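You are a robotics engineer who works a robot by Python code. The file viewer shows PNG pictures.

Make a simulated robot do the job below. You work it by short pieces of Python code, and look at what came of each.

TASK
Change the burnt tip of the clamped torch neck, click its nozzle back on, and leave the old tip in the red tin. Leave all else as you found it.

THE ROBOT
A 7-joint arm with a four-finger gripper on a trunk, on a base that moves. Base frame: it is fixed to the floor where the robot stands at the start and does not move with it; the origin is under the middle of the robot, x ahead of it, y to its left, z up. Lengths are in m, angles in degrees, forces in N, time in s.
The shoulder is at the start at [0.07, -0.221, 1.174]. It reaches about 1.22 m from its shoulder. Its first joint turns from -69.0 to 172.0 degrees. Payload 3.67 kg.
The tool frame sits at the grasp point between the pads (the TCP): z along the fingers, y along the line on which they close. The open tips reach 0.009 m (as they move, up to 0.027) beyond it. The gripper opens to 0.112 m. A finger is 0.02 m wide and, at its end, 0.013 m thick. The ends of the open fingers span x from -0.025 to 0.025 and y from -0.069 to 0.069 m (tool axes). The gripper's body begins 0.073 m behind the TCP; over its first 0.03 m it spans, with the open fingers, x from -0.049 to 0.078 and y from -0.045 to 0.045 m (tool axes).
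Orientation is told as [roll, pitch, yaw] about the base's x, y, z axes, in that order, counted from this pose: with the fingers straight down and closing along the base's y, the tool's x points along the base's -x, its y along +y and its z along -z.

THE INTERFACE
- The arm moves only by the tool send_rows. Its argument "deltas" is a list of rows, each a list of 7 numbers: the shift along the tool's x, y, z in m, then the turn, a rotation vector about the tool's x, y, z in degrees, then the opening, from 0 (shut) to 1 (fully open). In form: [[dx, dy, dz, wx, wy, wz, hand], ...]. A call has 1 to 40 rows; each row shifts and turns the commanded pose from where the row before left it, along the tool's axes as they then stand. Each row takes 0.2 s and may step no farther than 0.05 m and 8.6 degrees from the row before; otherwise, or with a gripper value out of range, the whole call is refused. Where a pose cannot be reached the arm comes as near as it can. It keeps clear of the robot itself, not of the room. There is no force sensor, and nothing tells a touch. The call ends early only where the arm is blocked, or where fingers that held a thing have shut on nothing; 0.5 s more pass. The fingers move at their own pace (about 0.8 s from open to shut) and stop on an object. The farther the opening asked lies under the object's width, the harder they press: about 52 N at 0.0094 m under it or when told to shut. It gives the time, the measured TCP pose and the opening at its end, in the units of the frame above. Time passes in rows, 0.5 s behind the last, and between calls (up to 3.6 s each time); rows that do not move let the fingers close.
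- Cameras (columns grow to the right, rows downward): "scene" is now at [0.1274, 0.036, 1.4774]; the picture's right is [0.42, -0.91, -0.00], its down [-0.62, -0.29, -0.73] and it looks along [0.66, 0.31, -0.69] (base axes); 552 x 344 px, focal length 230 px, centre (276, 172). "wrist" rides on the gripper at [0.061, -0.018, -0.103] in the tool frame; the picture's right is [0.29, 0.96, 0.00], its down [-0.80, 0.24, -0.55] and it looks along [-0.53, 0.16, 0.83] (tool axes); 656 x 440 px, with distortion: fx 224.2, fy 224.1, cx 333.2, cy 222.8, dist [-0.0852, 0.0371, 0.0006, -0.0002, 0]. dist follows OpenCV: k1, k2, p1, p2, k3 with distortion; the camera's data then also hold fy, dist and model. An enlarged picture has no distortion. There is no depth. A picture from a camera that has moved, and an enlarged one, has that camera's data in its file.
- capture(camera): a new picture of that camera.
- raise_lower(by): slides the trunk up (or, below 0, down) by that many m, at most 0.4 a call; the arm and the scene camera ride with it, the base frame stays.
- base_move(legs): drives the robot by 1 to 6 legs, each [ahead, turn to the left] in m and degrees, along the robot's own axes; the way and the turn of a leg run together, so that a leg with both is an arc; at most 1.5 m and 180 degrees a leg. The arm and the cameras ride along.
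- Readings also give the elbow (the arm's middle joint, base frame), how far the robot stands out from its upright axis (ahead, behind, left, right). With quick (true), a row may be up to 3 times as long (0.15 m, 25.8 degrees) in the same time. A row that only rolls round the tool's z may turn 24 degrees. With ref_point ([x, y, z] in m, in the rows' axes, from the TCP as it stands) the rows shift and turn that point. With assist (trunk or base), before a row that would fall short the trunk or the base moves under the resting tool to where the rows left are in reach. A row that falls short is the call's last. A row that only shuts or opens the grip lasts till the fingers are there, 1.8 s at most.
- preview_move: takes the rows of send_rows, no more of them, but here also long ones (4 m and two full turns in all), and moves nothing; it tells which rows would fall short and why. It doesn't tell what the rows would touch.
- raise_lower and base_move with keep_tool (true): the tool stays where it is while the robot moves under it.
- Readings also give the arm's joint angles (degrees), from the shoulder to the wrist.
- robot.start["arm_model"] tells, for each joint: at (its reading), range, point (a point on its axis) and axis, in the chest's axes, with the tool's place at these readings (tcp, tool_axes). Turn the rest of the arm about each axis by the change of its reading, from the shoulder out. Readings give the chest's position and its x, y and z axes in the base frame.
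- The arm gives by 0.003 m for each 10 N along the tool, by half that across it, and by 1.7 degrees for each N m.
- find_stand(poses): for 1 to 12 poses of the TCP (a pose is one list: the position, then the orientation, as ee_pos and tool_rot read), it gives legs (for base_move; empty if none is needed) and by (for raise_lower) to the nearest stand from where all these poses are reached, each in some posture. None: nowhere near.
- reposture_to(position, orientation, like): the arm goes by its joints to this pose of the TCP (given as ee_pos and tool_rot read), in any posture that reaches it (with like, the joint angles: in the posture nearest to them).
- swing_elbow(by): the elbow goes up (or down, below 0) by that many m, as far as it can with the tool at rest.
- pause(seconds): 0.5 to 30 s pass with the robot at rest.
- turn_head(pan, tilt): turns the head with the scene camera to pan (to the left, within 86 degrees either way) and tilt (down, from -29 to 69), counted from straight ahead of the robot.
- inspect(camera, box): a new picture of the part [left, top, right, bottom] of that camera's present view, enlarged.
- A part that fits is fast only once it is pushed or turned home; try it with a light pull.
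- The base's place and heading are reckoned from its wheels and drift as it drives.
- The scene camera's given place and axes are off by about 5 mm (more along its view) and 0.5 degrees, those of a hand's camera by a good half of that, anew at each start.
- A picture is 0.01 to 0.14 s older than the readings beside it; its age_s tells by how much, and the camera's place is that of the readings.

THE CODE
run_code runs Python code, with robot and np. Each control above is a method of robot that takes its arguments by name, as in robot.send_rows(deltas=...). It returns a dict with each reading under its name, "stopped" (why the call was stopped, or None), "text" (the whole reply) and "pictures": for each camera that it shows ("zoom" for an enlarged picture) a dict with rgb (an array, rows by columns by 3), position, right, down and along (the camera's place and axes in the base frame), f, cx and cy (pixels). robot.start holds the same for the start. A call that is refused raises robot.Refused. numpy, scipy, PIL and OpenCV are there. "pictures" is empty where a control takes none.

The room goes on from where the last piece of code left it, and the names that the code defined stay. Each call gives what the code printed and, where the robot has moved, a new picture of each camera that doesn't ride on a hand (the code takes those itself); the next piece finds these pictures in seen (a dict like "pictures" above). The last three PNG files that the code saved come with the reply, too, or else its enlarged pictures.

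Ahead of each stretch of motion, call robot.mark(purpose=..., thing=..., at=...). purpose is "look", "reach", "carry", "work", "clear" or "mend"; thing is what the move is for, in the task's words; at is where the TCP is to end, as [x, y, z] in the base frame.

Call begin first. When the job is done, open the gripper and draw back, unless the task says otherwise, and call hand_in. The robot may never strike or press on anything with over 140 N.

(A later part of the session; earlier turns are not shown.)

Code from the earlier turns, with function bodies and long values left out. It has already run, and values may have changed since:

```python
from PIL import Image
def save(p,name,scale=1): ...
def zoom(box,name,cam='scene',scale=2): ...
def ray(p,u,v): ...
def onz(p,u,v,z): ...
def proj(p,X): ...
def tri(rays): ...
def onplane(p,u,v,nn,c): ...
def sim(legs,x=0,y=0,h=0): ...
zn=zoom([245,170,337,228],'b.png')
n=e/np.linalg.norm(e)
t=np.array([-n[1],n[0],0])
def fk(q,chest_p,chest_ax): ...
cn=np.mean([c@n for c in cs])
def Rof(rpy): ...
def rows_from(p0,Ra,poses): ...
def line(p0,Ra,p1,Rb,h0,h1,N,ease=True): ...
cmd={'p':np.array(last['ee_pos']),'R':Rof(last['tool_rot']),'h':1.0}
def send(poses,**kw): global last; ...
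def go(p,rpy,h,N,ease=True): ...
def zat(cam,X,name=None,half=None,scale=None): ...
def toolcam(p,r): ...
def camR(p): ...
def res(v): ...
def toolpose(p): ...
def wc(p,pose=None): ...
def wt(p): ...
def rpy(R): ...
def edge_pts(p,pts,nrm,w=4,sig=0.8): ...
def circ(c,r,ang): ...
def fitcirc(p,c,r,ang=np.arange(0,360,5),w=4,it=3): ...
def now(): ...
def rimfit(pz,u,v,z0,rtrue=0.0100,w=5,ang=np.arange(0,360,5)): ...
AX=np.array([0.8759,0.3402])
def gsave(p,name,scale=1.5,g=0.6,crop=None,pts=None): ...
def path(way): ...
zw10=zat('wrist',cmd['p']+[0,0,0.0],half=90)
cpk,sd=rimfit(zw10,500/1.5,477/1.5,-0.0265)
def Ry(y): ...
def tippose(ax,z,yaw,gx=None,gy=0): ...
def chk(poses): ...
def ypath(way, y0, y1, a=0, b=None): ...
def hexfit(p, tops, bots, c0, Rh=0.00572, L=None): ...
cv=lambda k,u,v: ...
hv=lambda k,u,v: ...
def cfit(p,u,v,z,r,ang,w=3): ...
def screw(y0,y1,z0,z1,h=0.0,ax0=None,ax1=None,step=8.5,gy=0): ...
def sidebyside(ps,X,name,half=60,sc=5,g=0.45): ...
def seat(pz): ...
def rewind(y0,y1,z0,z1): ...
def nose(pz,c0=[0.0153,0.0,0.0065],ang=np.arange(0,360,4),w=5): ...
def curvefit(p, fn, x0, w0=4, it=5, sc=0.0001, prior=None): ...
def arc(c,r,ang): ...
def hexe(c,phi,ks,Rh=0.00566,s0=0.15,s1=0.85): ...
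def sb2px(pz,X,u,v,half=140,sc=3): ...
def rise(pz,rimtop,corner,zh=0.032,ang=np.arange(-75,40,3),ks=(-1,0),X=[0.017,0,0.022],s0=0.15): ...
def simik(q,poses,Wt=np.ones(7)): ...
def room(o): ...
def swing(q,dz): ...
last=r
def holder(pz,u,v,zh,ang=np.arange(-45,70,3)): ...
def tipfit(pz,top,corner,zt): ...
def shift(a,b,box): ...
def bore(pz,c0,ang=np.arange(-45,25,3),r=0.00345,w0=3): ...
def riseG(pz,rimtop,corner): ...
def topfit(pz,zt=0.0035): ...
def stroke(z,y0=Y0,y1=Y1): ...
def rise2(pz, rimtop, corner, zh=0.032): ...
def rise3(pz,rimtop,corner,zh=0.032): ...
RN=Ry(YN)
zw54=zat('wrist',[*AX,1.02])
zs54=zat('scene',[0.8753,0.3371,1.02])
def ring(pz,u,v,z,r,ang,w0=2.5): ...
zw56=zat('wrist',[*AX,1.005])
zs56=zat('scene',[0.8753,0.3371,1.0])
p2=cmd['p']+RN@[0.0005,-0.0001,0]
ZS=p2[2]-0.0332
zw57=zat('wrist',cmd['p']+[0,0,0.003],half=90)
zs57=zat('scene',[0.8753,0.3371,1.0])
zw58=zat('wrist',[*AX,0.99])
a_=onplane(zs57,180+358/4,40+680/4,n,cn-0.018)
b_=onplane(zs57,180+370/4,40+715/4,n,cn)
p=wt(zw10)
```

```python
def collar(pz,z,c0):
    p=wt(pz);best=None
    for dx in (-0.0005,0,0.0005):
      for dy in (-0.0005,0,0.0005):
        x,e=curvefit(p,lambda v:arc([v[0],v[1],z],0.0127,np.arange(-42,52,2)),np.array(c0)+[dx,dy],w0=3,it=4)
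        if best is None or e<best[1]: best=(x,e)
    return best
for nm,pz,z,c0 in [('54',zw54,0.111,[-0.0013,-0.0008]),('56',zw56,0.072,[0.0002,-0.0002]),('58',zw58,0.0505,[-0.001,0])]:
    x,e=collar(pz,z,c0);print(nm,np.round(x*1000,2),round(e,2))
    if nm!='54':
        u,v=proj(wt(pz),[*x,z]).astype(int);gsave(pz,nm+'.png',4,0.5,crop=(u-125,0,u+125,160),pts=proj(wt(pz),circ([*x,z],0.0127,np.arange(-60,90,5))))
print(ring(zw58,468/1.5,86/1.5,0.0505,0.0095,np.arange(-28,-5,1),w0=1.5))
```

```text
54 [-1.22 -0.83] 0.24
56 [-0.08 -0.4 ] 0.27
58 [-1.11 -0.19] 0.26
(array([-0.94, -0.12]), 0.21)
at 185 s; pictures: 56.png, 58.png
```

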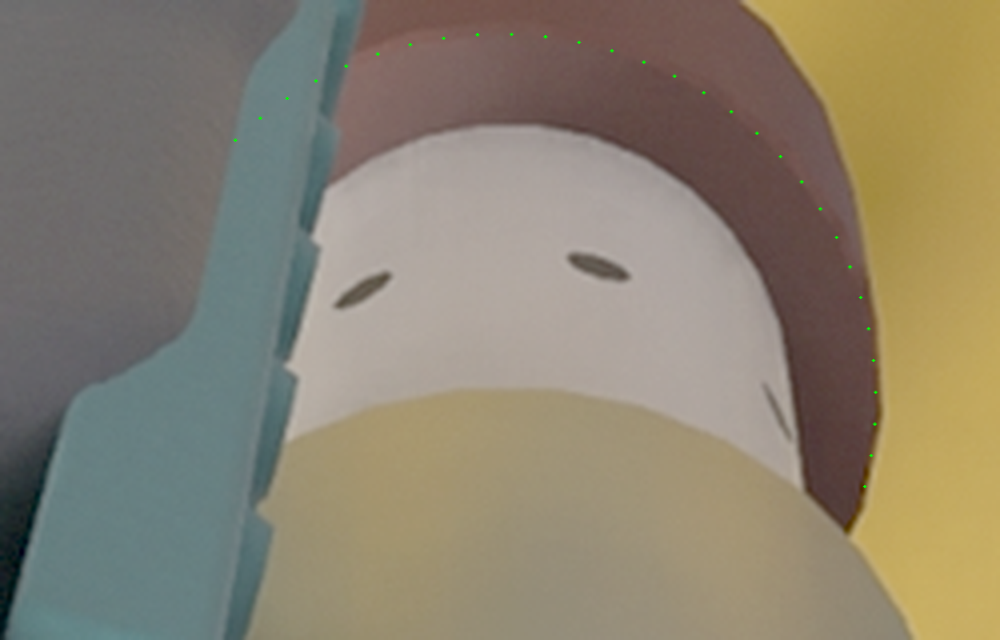

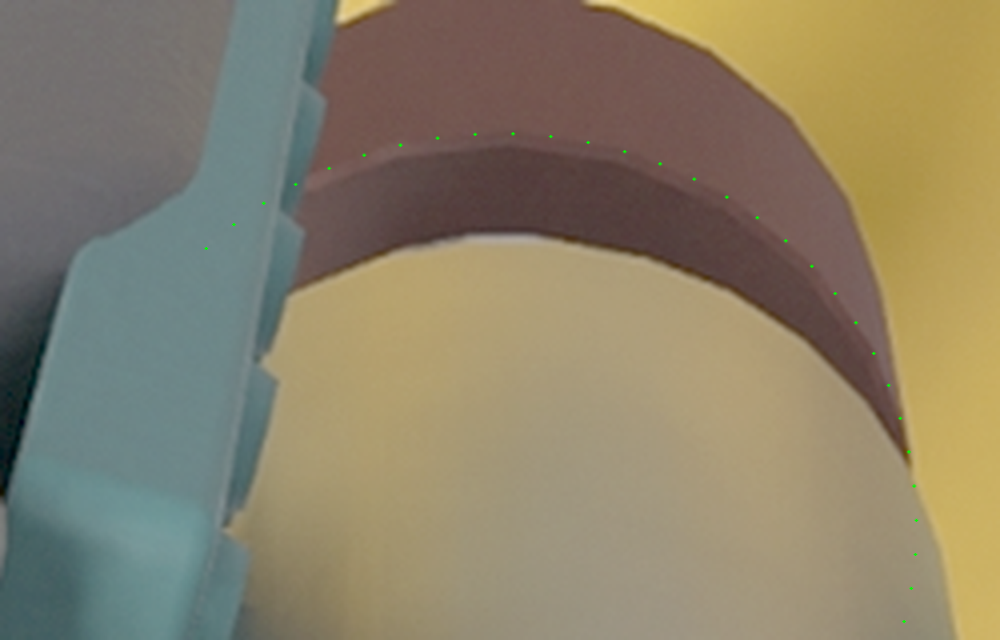

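```python
p3=cmd['p']+RN@[-0.0011,-0.00015,0]
send([(p3+[0,0,d],RN,0) for d in (0.002,0.001,-0.001,-0.003)])
now();zw59=zat('wrist',cmd['p']+[0,0,0.006],half=90);gsave(zw59,'a.png')
print(rimfit(zw59,*proj(wt(zw59),[0,0,-0.028]),-0.028,0.00793))
zs59=zat('scene',[0.8753,0.3371,1.0]);gsave(zs59,'b.png',4,crop=(180,40,380,300))
```

```text
stopped: None | t 186.3 ee [0.8748, 0.3434, 1.0221] rot [0.4, -0.2, -100.9] gap 0.023 | err mm [0.2 3.9 9.1]
  q [123.4, 35.2, 60.4, 122.0, 108.8, 69.3, -4.5] elbow [0.7166, -0.0865, 1.4028] n 0.719 chest [0.283, 0.4245, 1.173] base [0.2815, 0.4242, -1.6]
camTCP [0.8724 0.3419 1.0207] [ 3.5000e-01 -8.0000e-02 -1.0081e+02] | minus cmd mm [-2.24  2.36  7.7 ] deg [-0.15 -0.32  0.19]
(array([-0.00055088,  0.00032778, -0.02754204]), np.float64(0.05473912848595771))
at 186 s; pictures: scene, a.png, b.png
```

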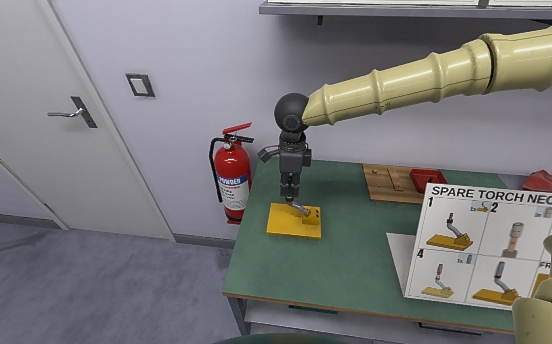

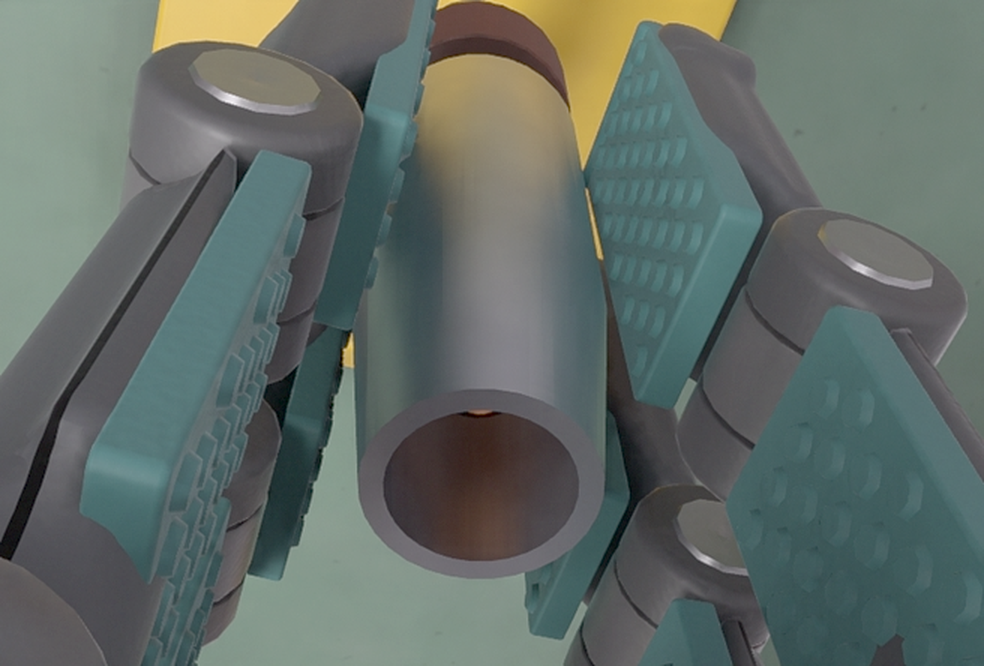

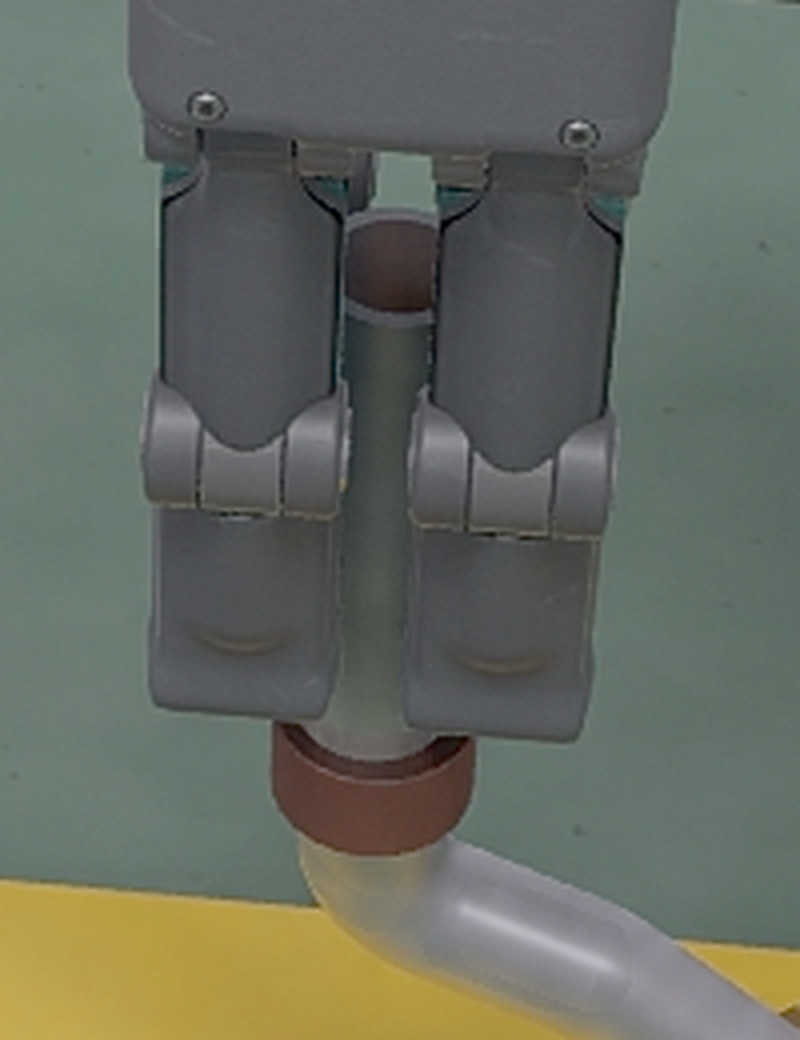

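```python
p4=cmd['p'].copy()
send([(p4-[0,0,d],RN,0) for d in (0.003,0.006,0.009,0.0115,0.0135)])
now();zw60=zat('wrist',cmd['p']+[0,0,0.014],half=90);gsave(zw60,'a.png')
print(rimfit(zw60,*proj(wt(zw60),[0,0,-0.028]),-0.028,0.00793))
zs60=zat('scene',[0.8753,0.3371,1.0]);gsave(zs60,'b.png',4,crop=(180,40,380,300))
```

```text
stopped: None | t 187.4 ee [0.8737, 0.3407, 1.0122] rot [0.4, -0.3, -100.9] gap 0.023 | err mm [-0.9  1.2 12.7]
  q [122.8, 35.0, 59.8, 122.0, 108.0, 68.8, -4.3] elbow [0.7222, -0.0814, 1.399] n 0.724 chest [0.2822, 0.4243, 1.1733] base [0.2815, 0.4242, -1.6]
camTCP [0.8729 0.3419 1.013 ] [   0.32   -0.21 -100.81] | minus cmd mm [-1.73  2.35 13.53] deg [-0.27 -0.28  0.19]
(array([-0.00047539,  0.00032952, -0.02759688]), np.float64(0.026601445050146527))
at 187 s; pictures: scene, a.png, b.png
```

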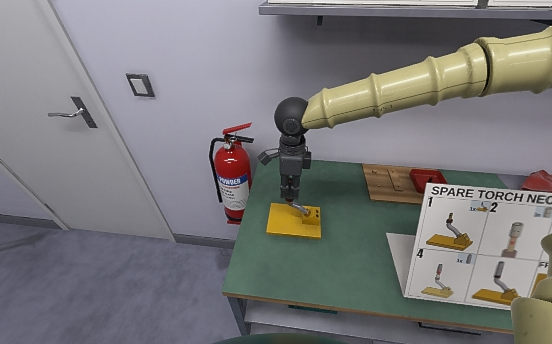

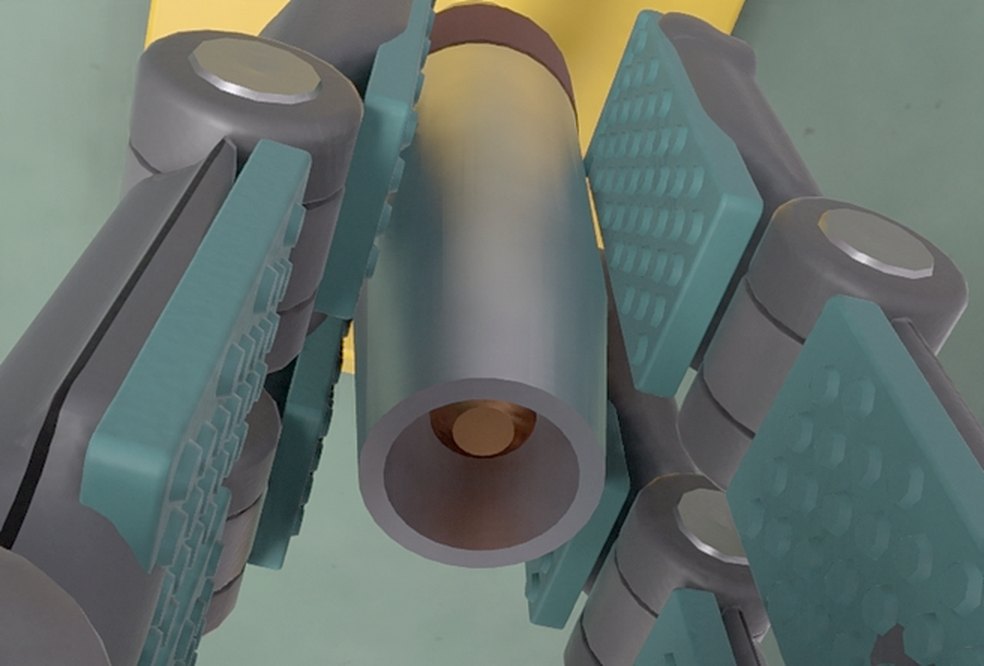

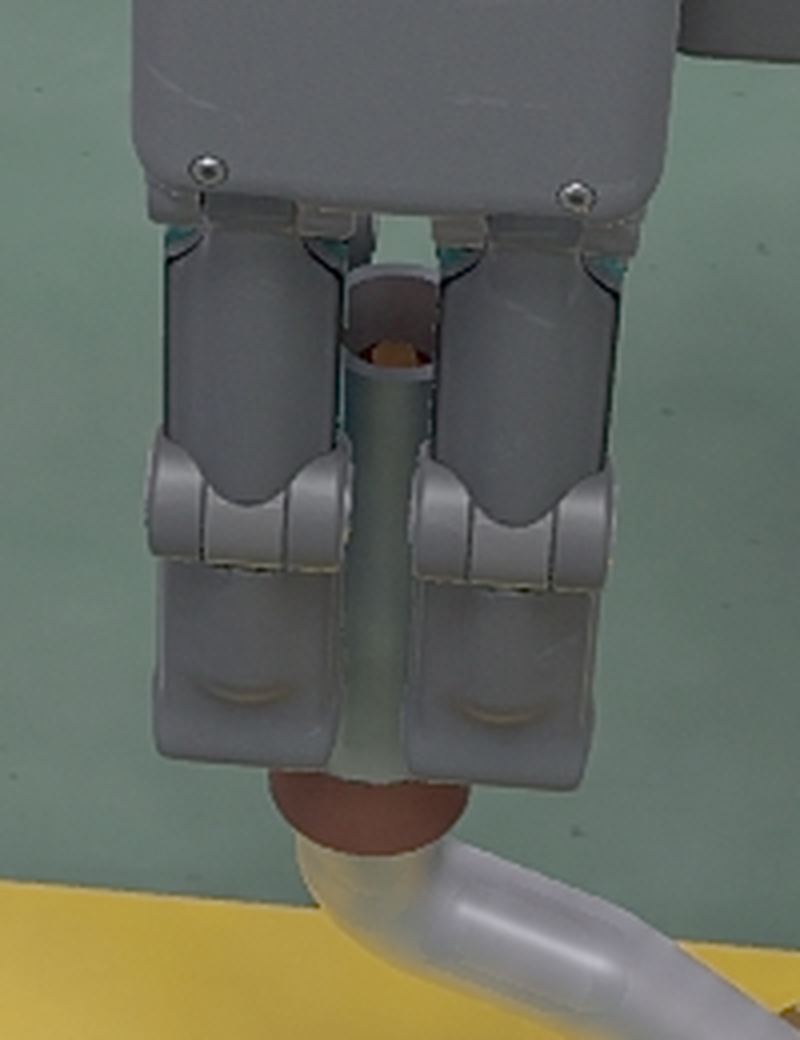

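```python
def depth(pz,u,v,ru=None):
    c,sd=rimfit(pz,*(proj(wt(pz),[0,0,-0.028]) if ru is None else ru),-0.028,0.00793)
    cc=fitcirc(wt(pz),onz(wt(pz),u,v,c[2]+0.006),0.0026,w=2)
    return np.round(c*1000,2),round(sd,3),np.round((cc[0]-c)*1000,2)
print(depth(zw60,483/1.5,431/1.5))
p5=np.array([p4[0],p4[1],0])
send([(p5+[0,0,z],RN,0) for z in (1.005,1.0095,1.0122)])
now();zw61=zat('wrist',cmd['p']+[0,0,0.002],half=90);gsave(zw61,'a.png')
print(depth(zw61,*proj(wt(zw61),onz(wt(zw60),483/1.5,431/1.5,-0.0216))))
zs61=zat('scene',[0.8753,0.3371,1.0]);gsave(zs61,'b.png',4,crop=(180,40,380,300))
```

```text
(array([ -0.48,   0.33, -27.6 ]), np.float64(0.027), array([0.23, 0.12, 6.  ]))
stopped: None | t 188.2 ee [0.8739, 0.3407, 1.0122] rot [0.3, -0.3, -100.8] gap 0.023 | err mm [-0.7  1.2  0. ]
  q [123.0, 35.1, 59.9, 122.1, 108.4, 68.9, -4.5] elbow [0.7196, -0.0838, 1.3993] n 0.722 chest [0.283, 0.4254, 1.173] base [0.2815, 0.4242, -1.6]
camTCP [0.8725 0.3413 1.0118] [ 1.0000e-01 -2.8000e-01 -1.0073e+02] | minus cmd mm [-2.07  1.81 -0.37] deg [-0.3  -0.04  0.27]
(array([ -0.47,   0.31, -27.62]), np.float64(0.028), array([ 0.2, -0.1,  6. ]))
at 188 s; pictures: scene, a.png, b.png
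```

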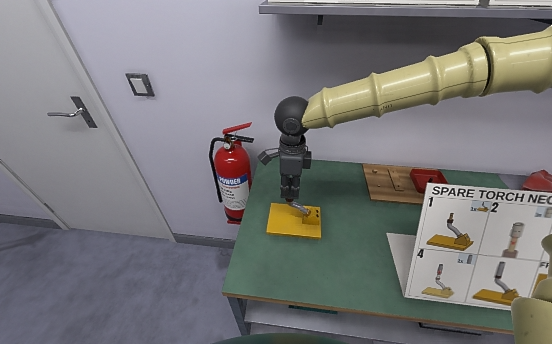

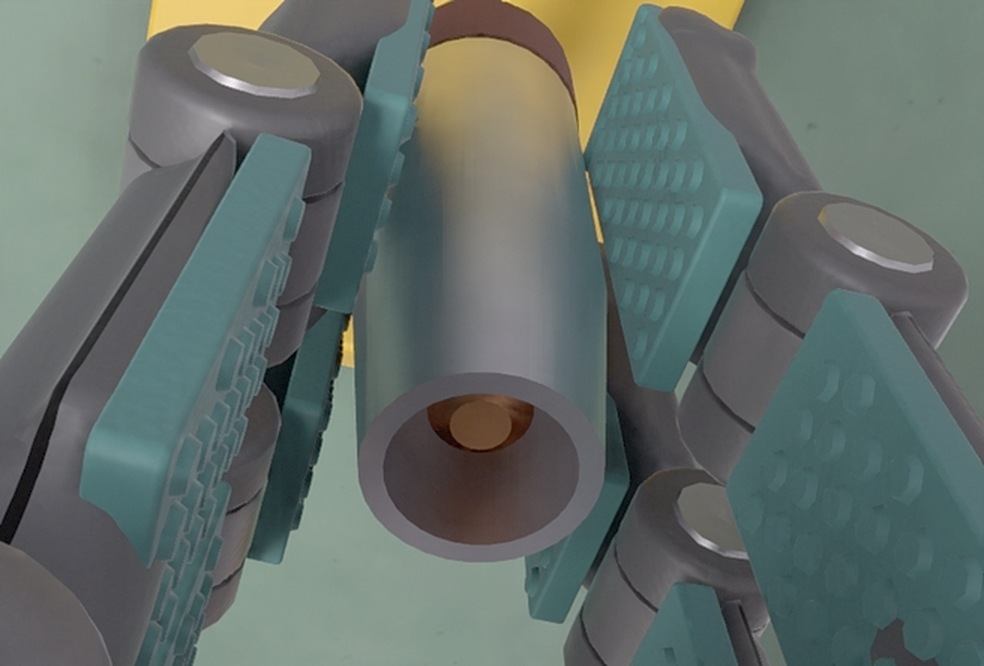

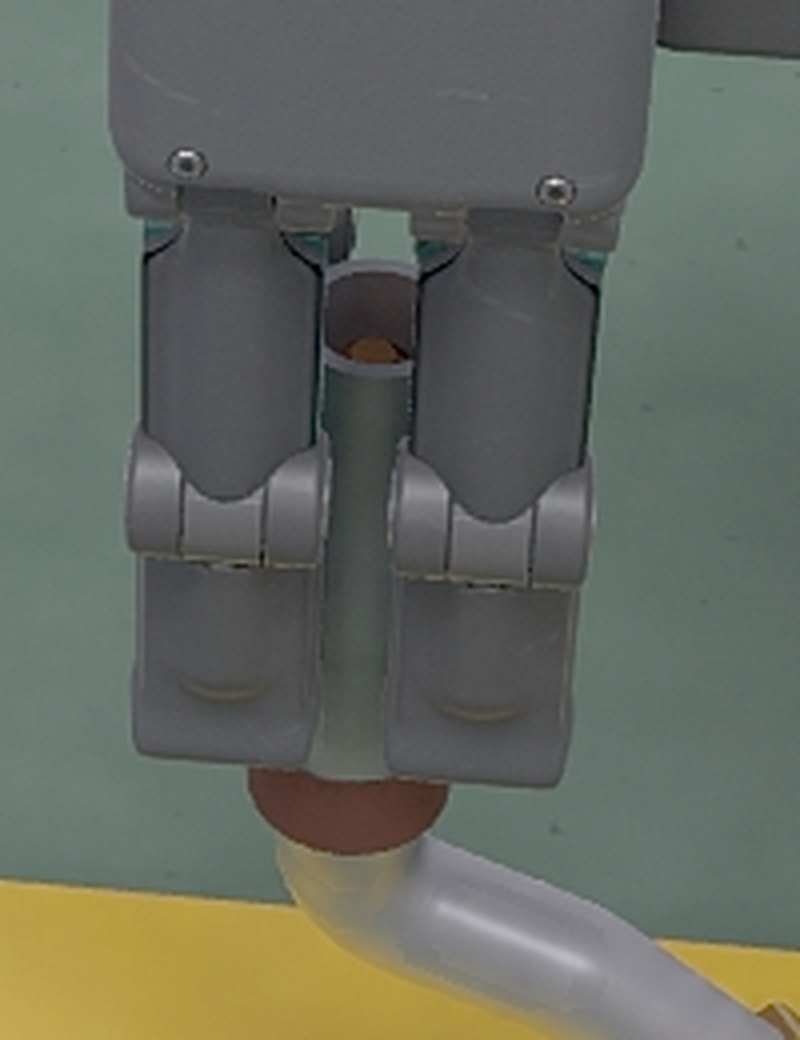

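```python
pf=np.array([0.74,0.45,1.11])
robot.mark(purpose='clear',thing='nozzle',at=list(pf))
pre=[(p5+[0,0,1.0098],RN,0.22),(p5+[0,0,1.0098],RN,0.5)]
keep=dict(cmd);cmd['p']=pre[-1][0];cmd['h']=0.5
poses=pre+path([(p5+[0,0,1.078],RN,0.7,4),([0.83,0.375,1.098],RN,0.9,3),(pf,RN,1.0,5)])
cmd.update(keep)
room(simik(last['joint angles'],poses));chk(poses)
send(poses)
zn2=zoom([245,170,337,228],'a.png')
Image.fromarray(np.hstack([zn['rgb'][30:220,220:330],zn2['rgb'][30:220,220:330]])).resize((1100,950),Image.LANCZOS).point(lambda x:255*(x/255)**0.7).save('b.png')
zf=zat('scene',[1.0,-0.14,0.87],'c.png')
```

```text
axis to card top 0.235, to shelf 0.111 end q [132.  26.  71. 130. 121.  69.  11.] elbow [ 0.708 -0.004  1.489]
14 rows; max step 0.0309 0.0 every row is in reach
stopped: None | t 191.6 ee [0.7388, 0.452, 1.1118] rot [0.3, -0.5, -100.9] gap 0.1097 | err mm [-1.2  2.   1.8]
  q [132.4, 25.1, 70.9, 129.7, 121.4, 69.0, 11.2] elbow [0.7058, -0.0012, 1.4897] n 0.692 chest [0.2823, 0.4234, 1.1736] base [0.2815, 0.4242, -1.6]
at 192 s; pictures: scene, a.png, b.png, c.png
```

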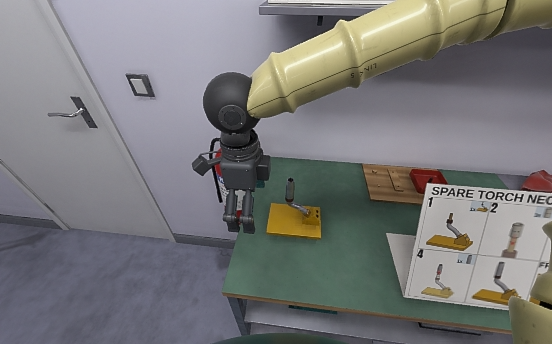

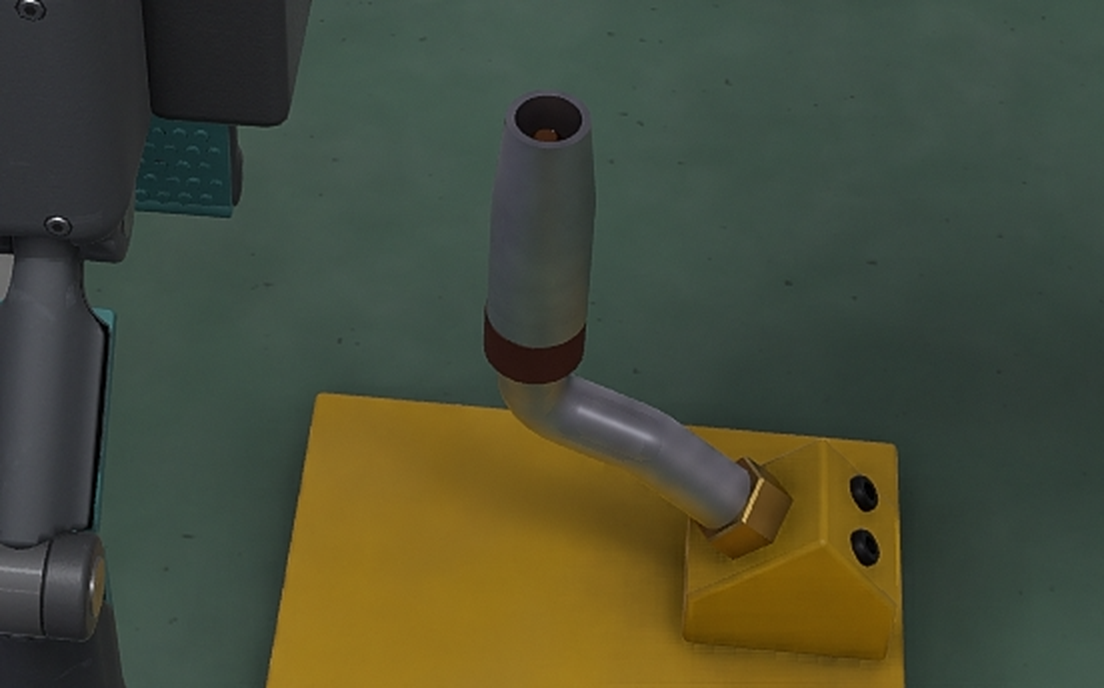

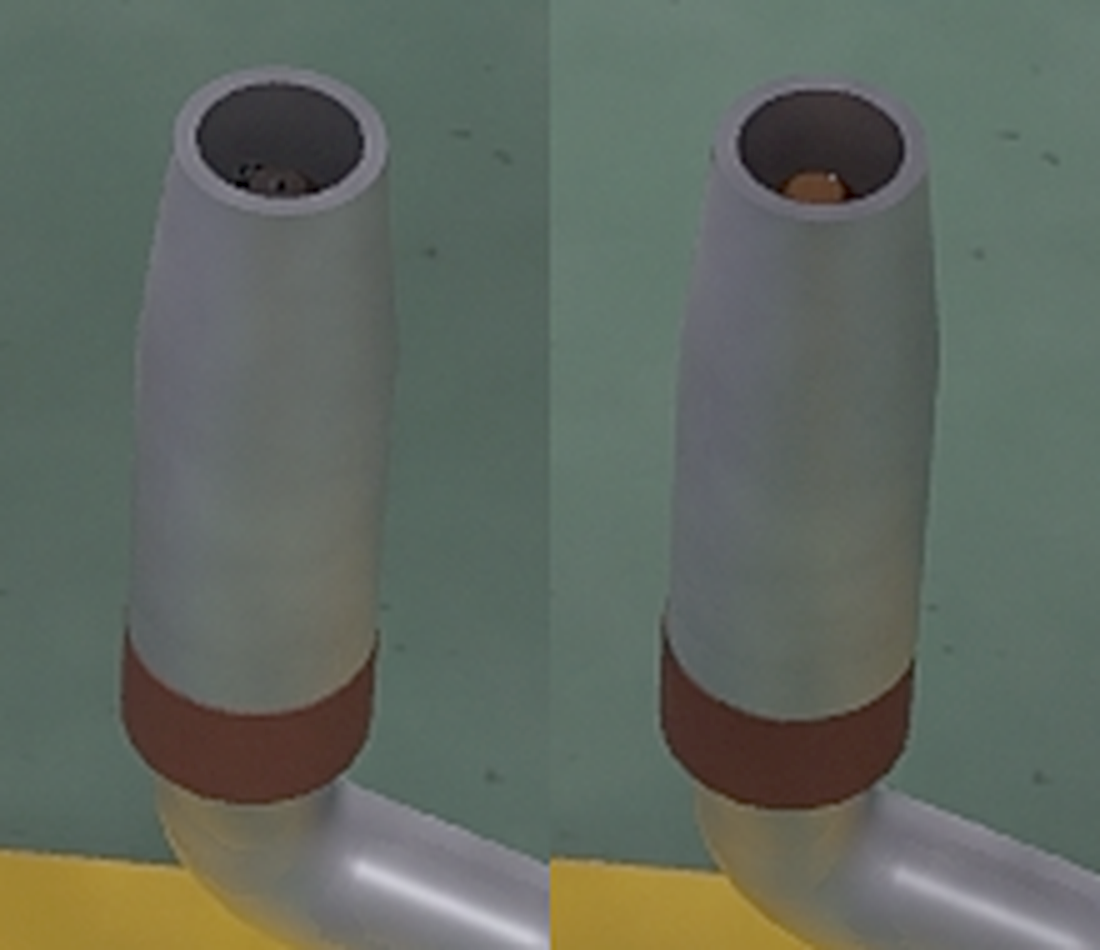

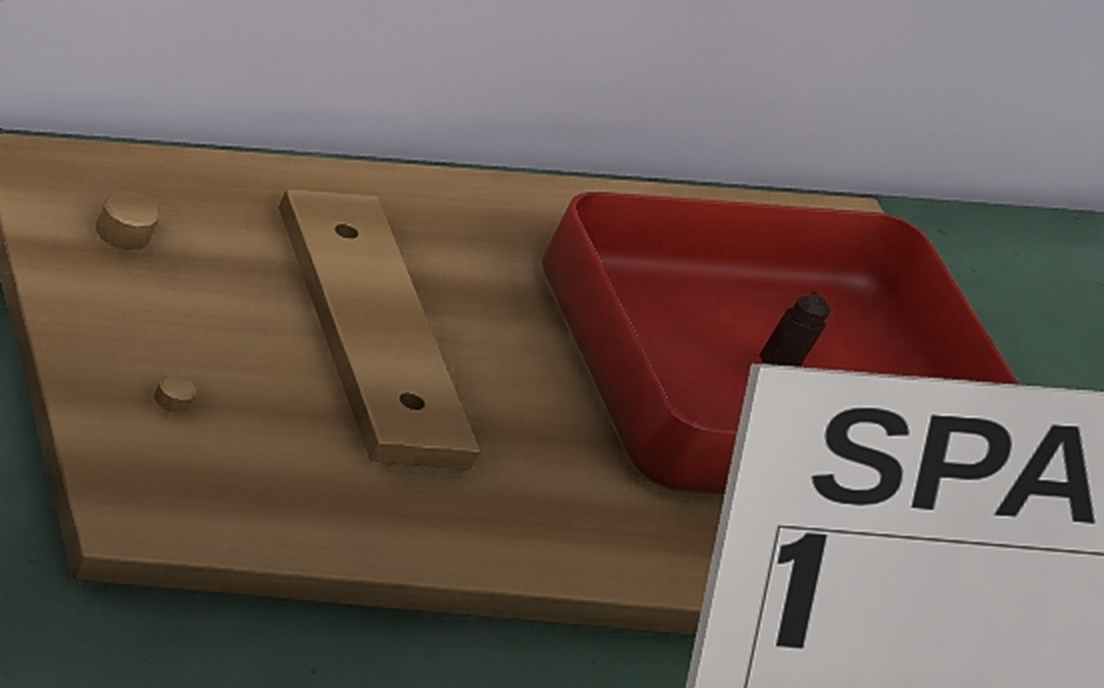

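Request:
hand_in()

```text
Handed in.
```

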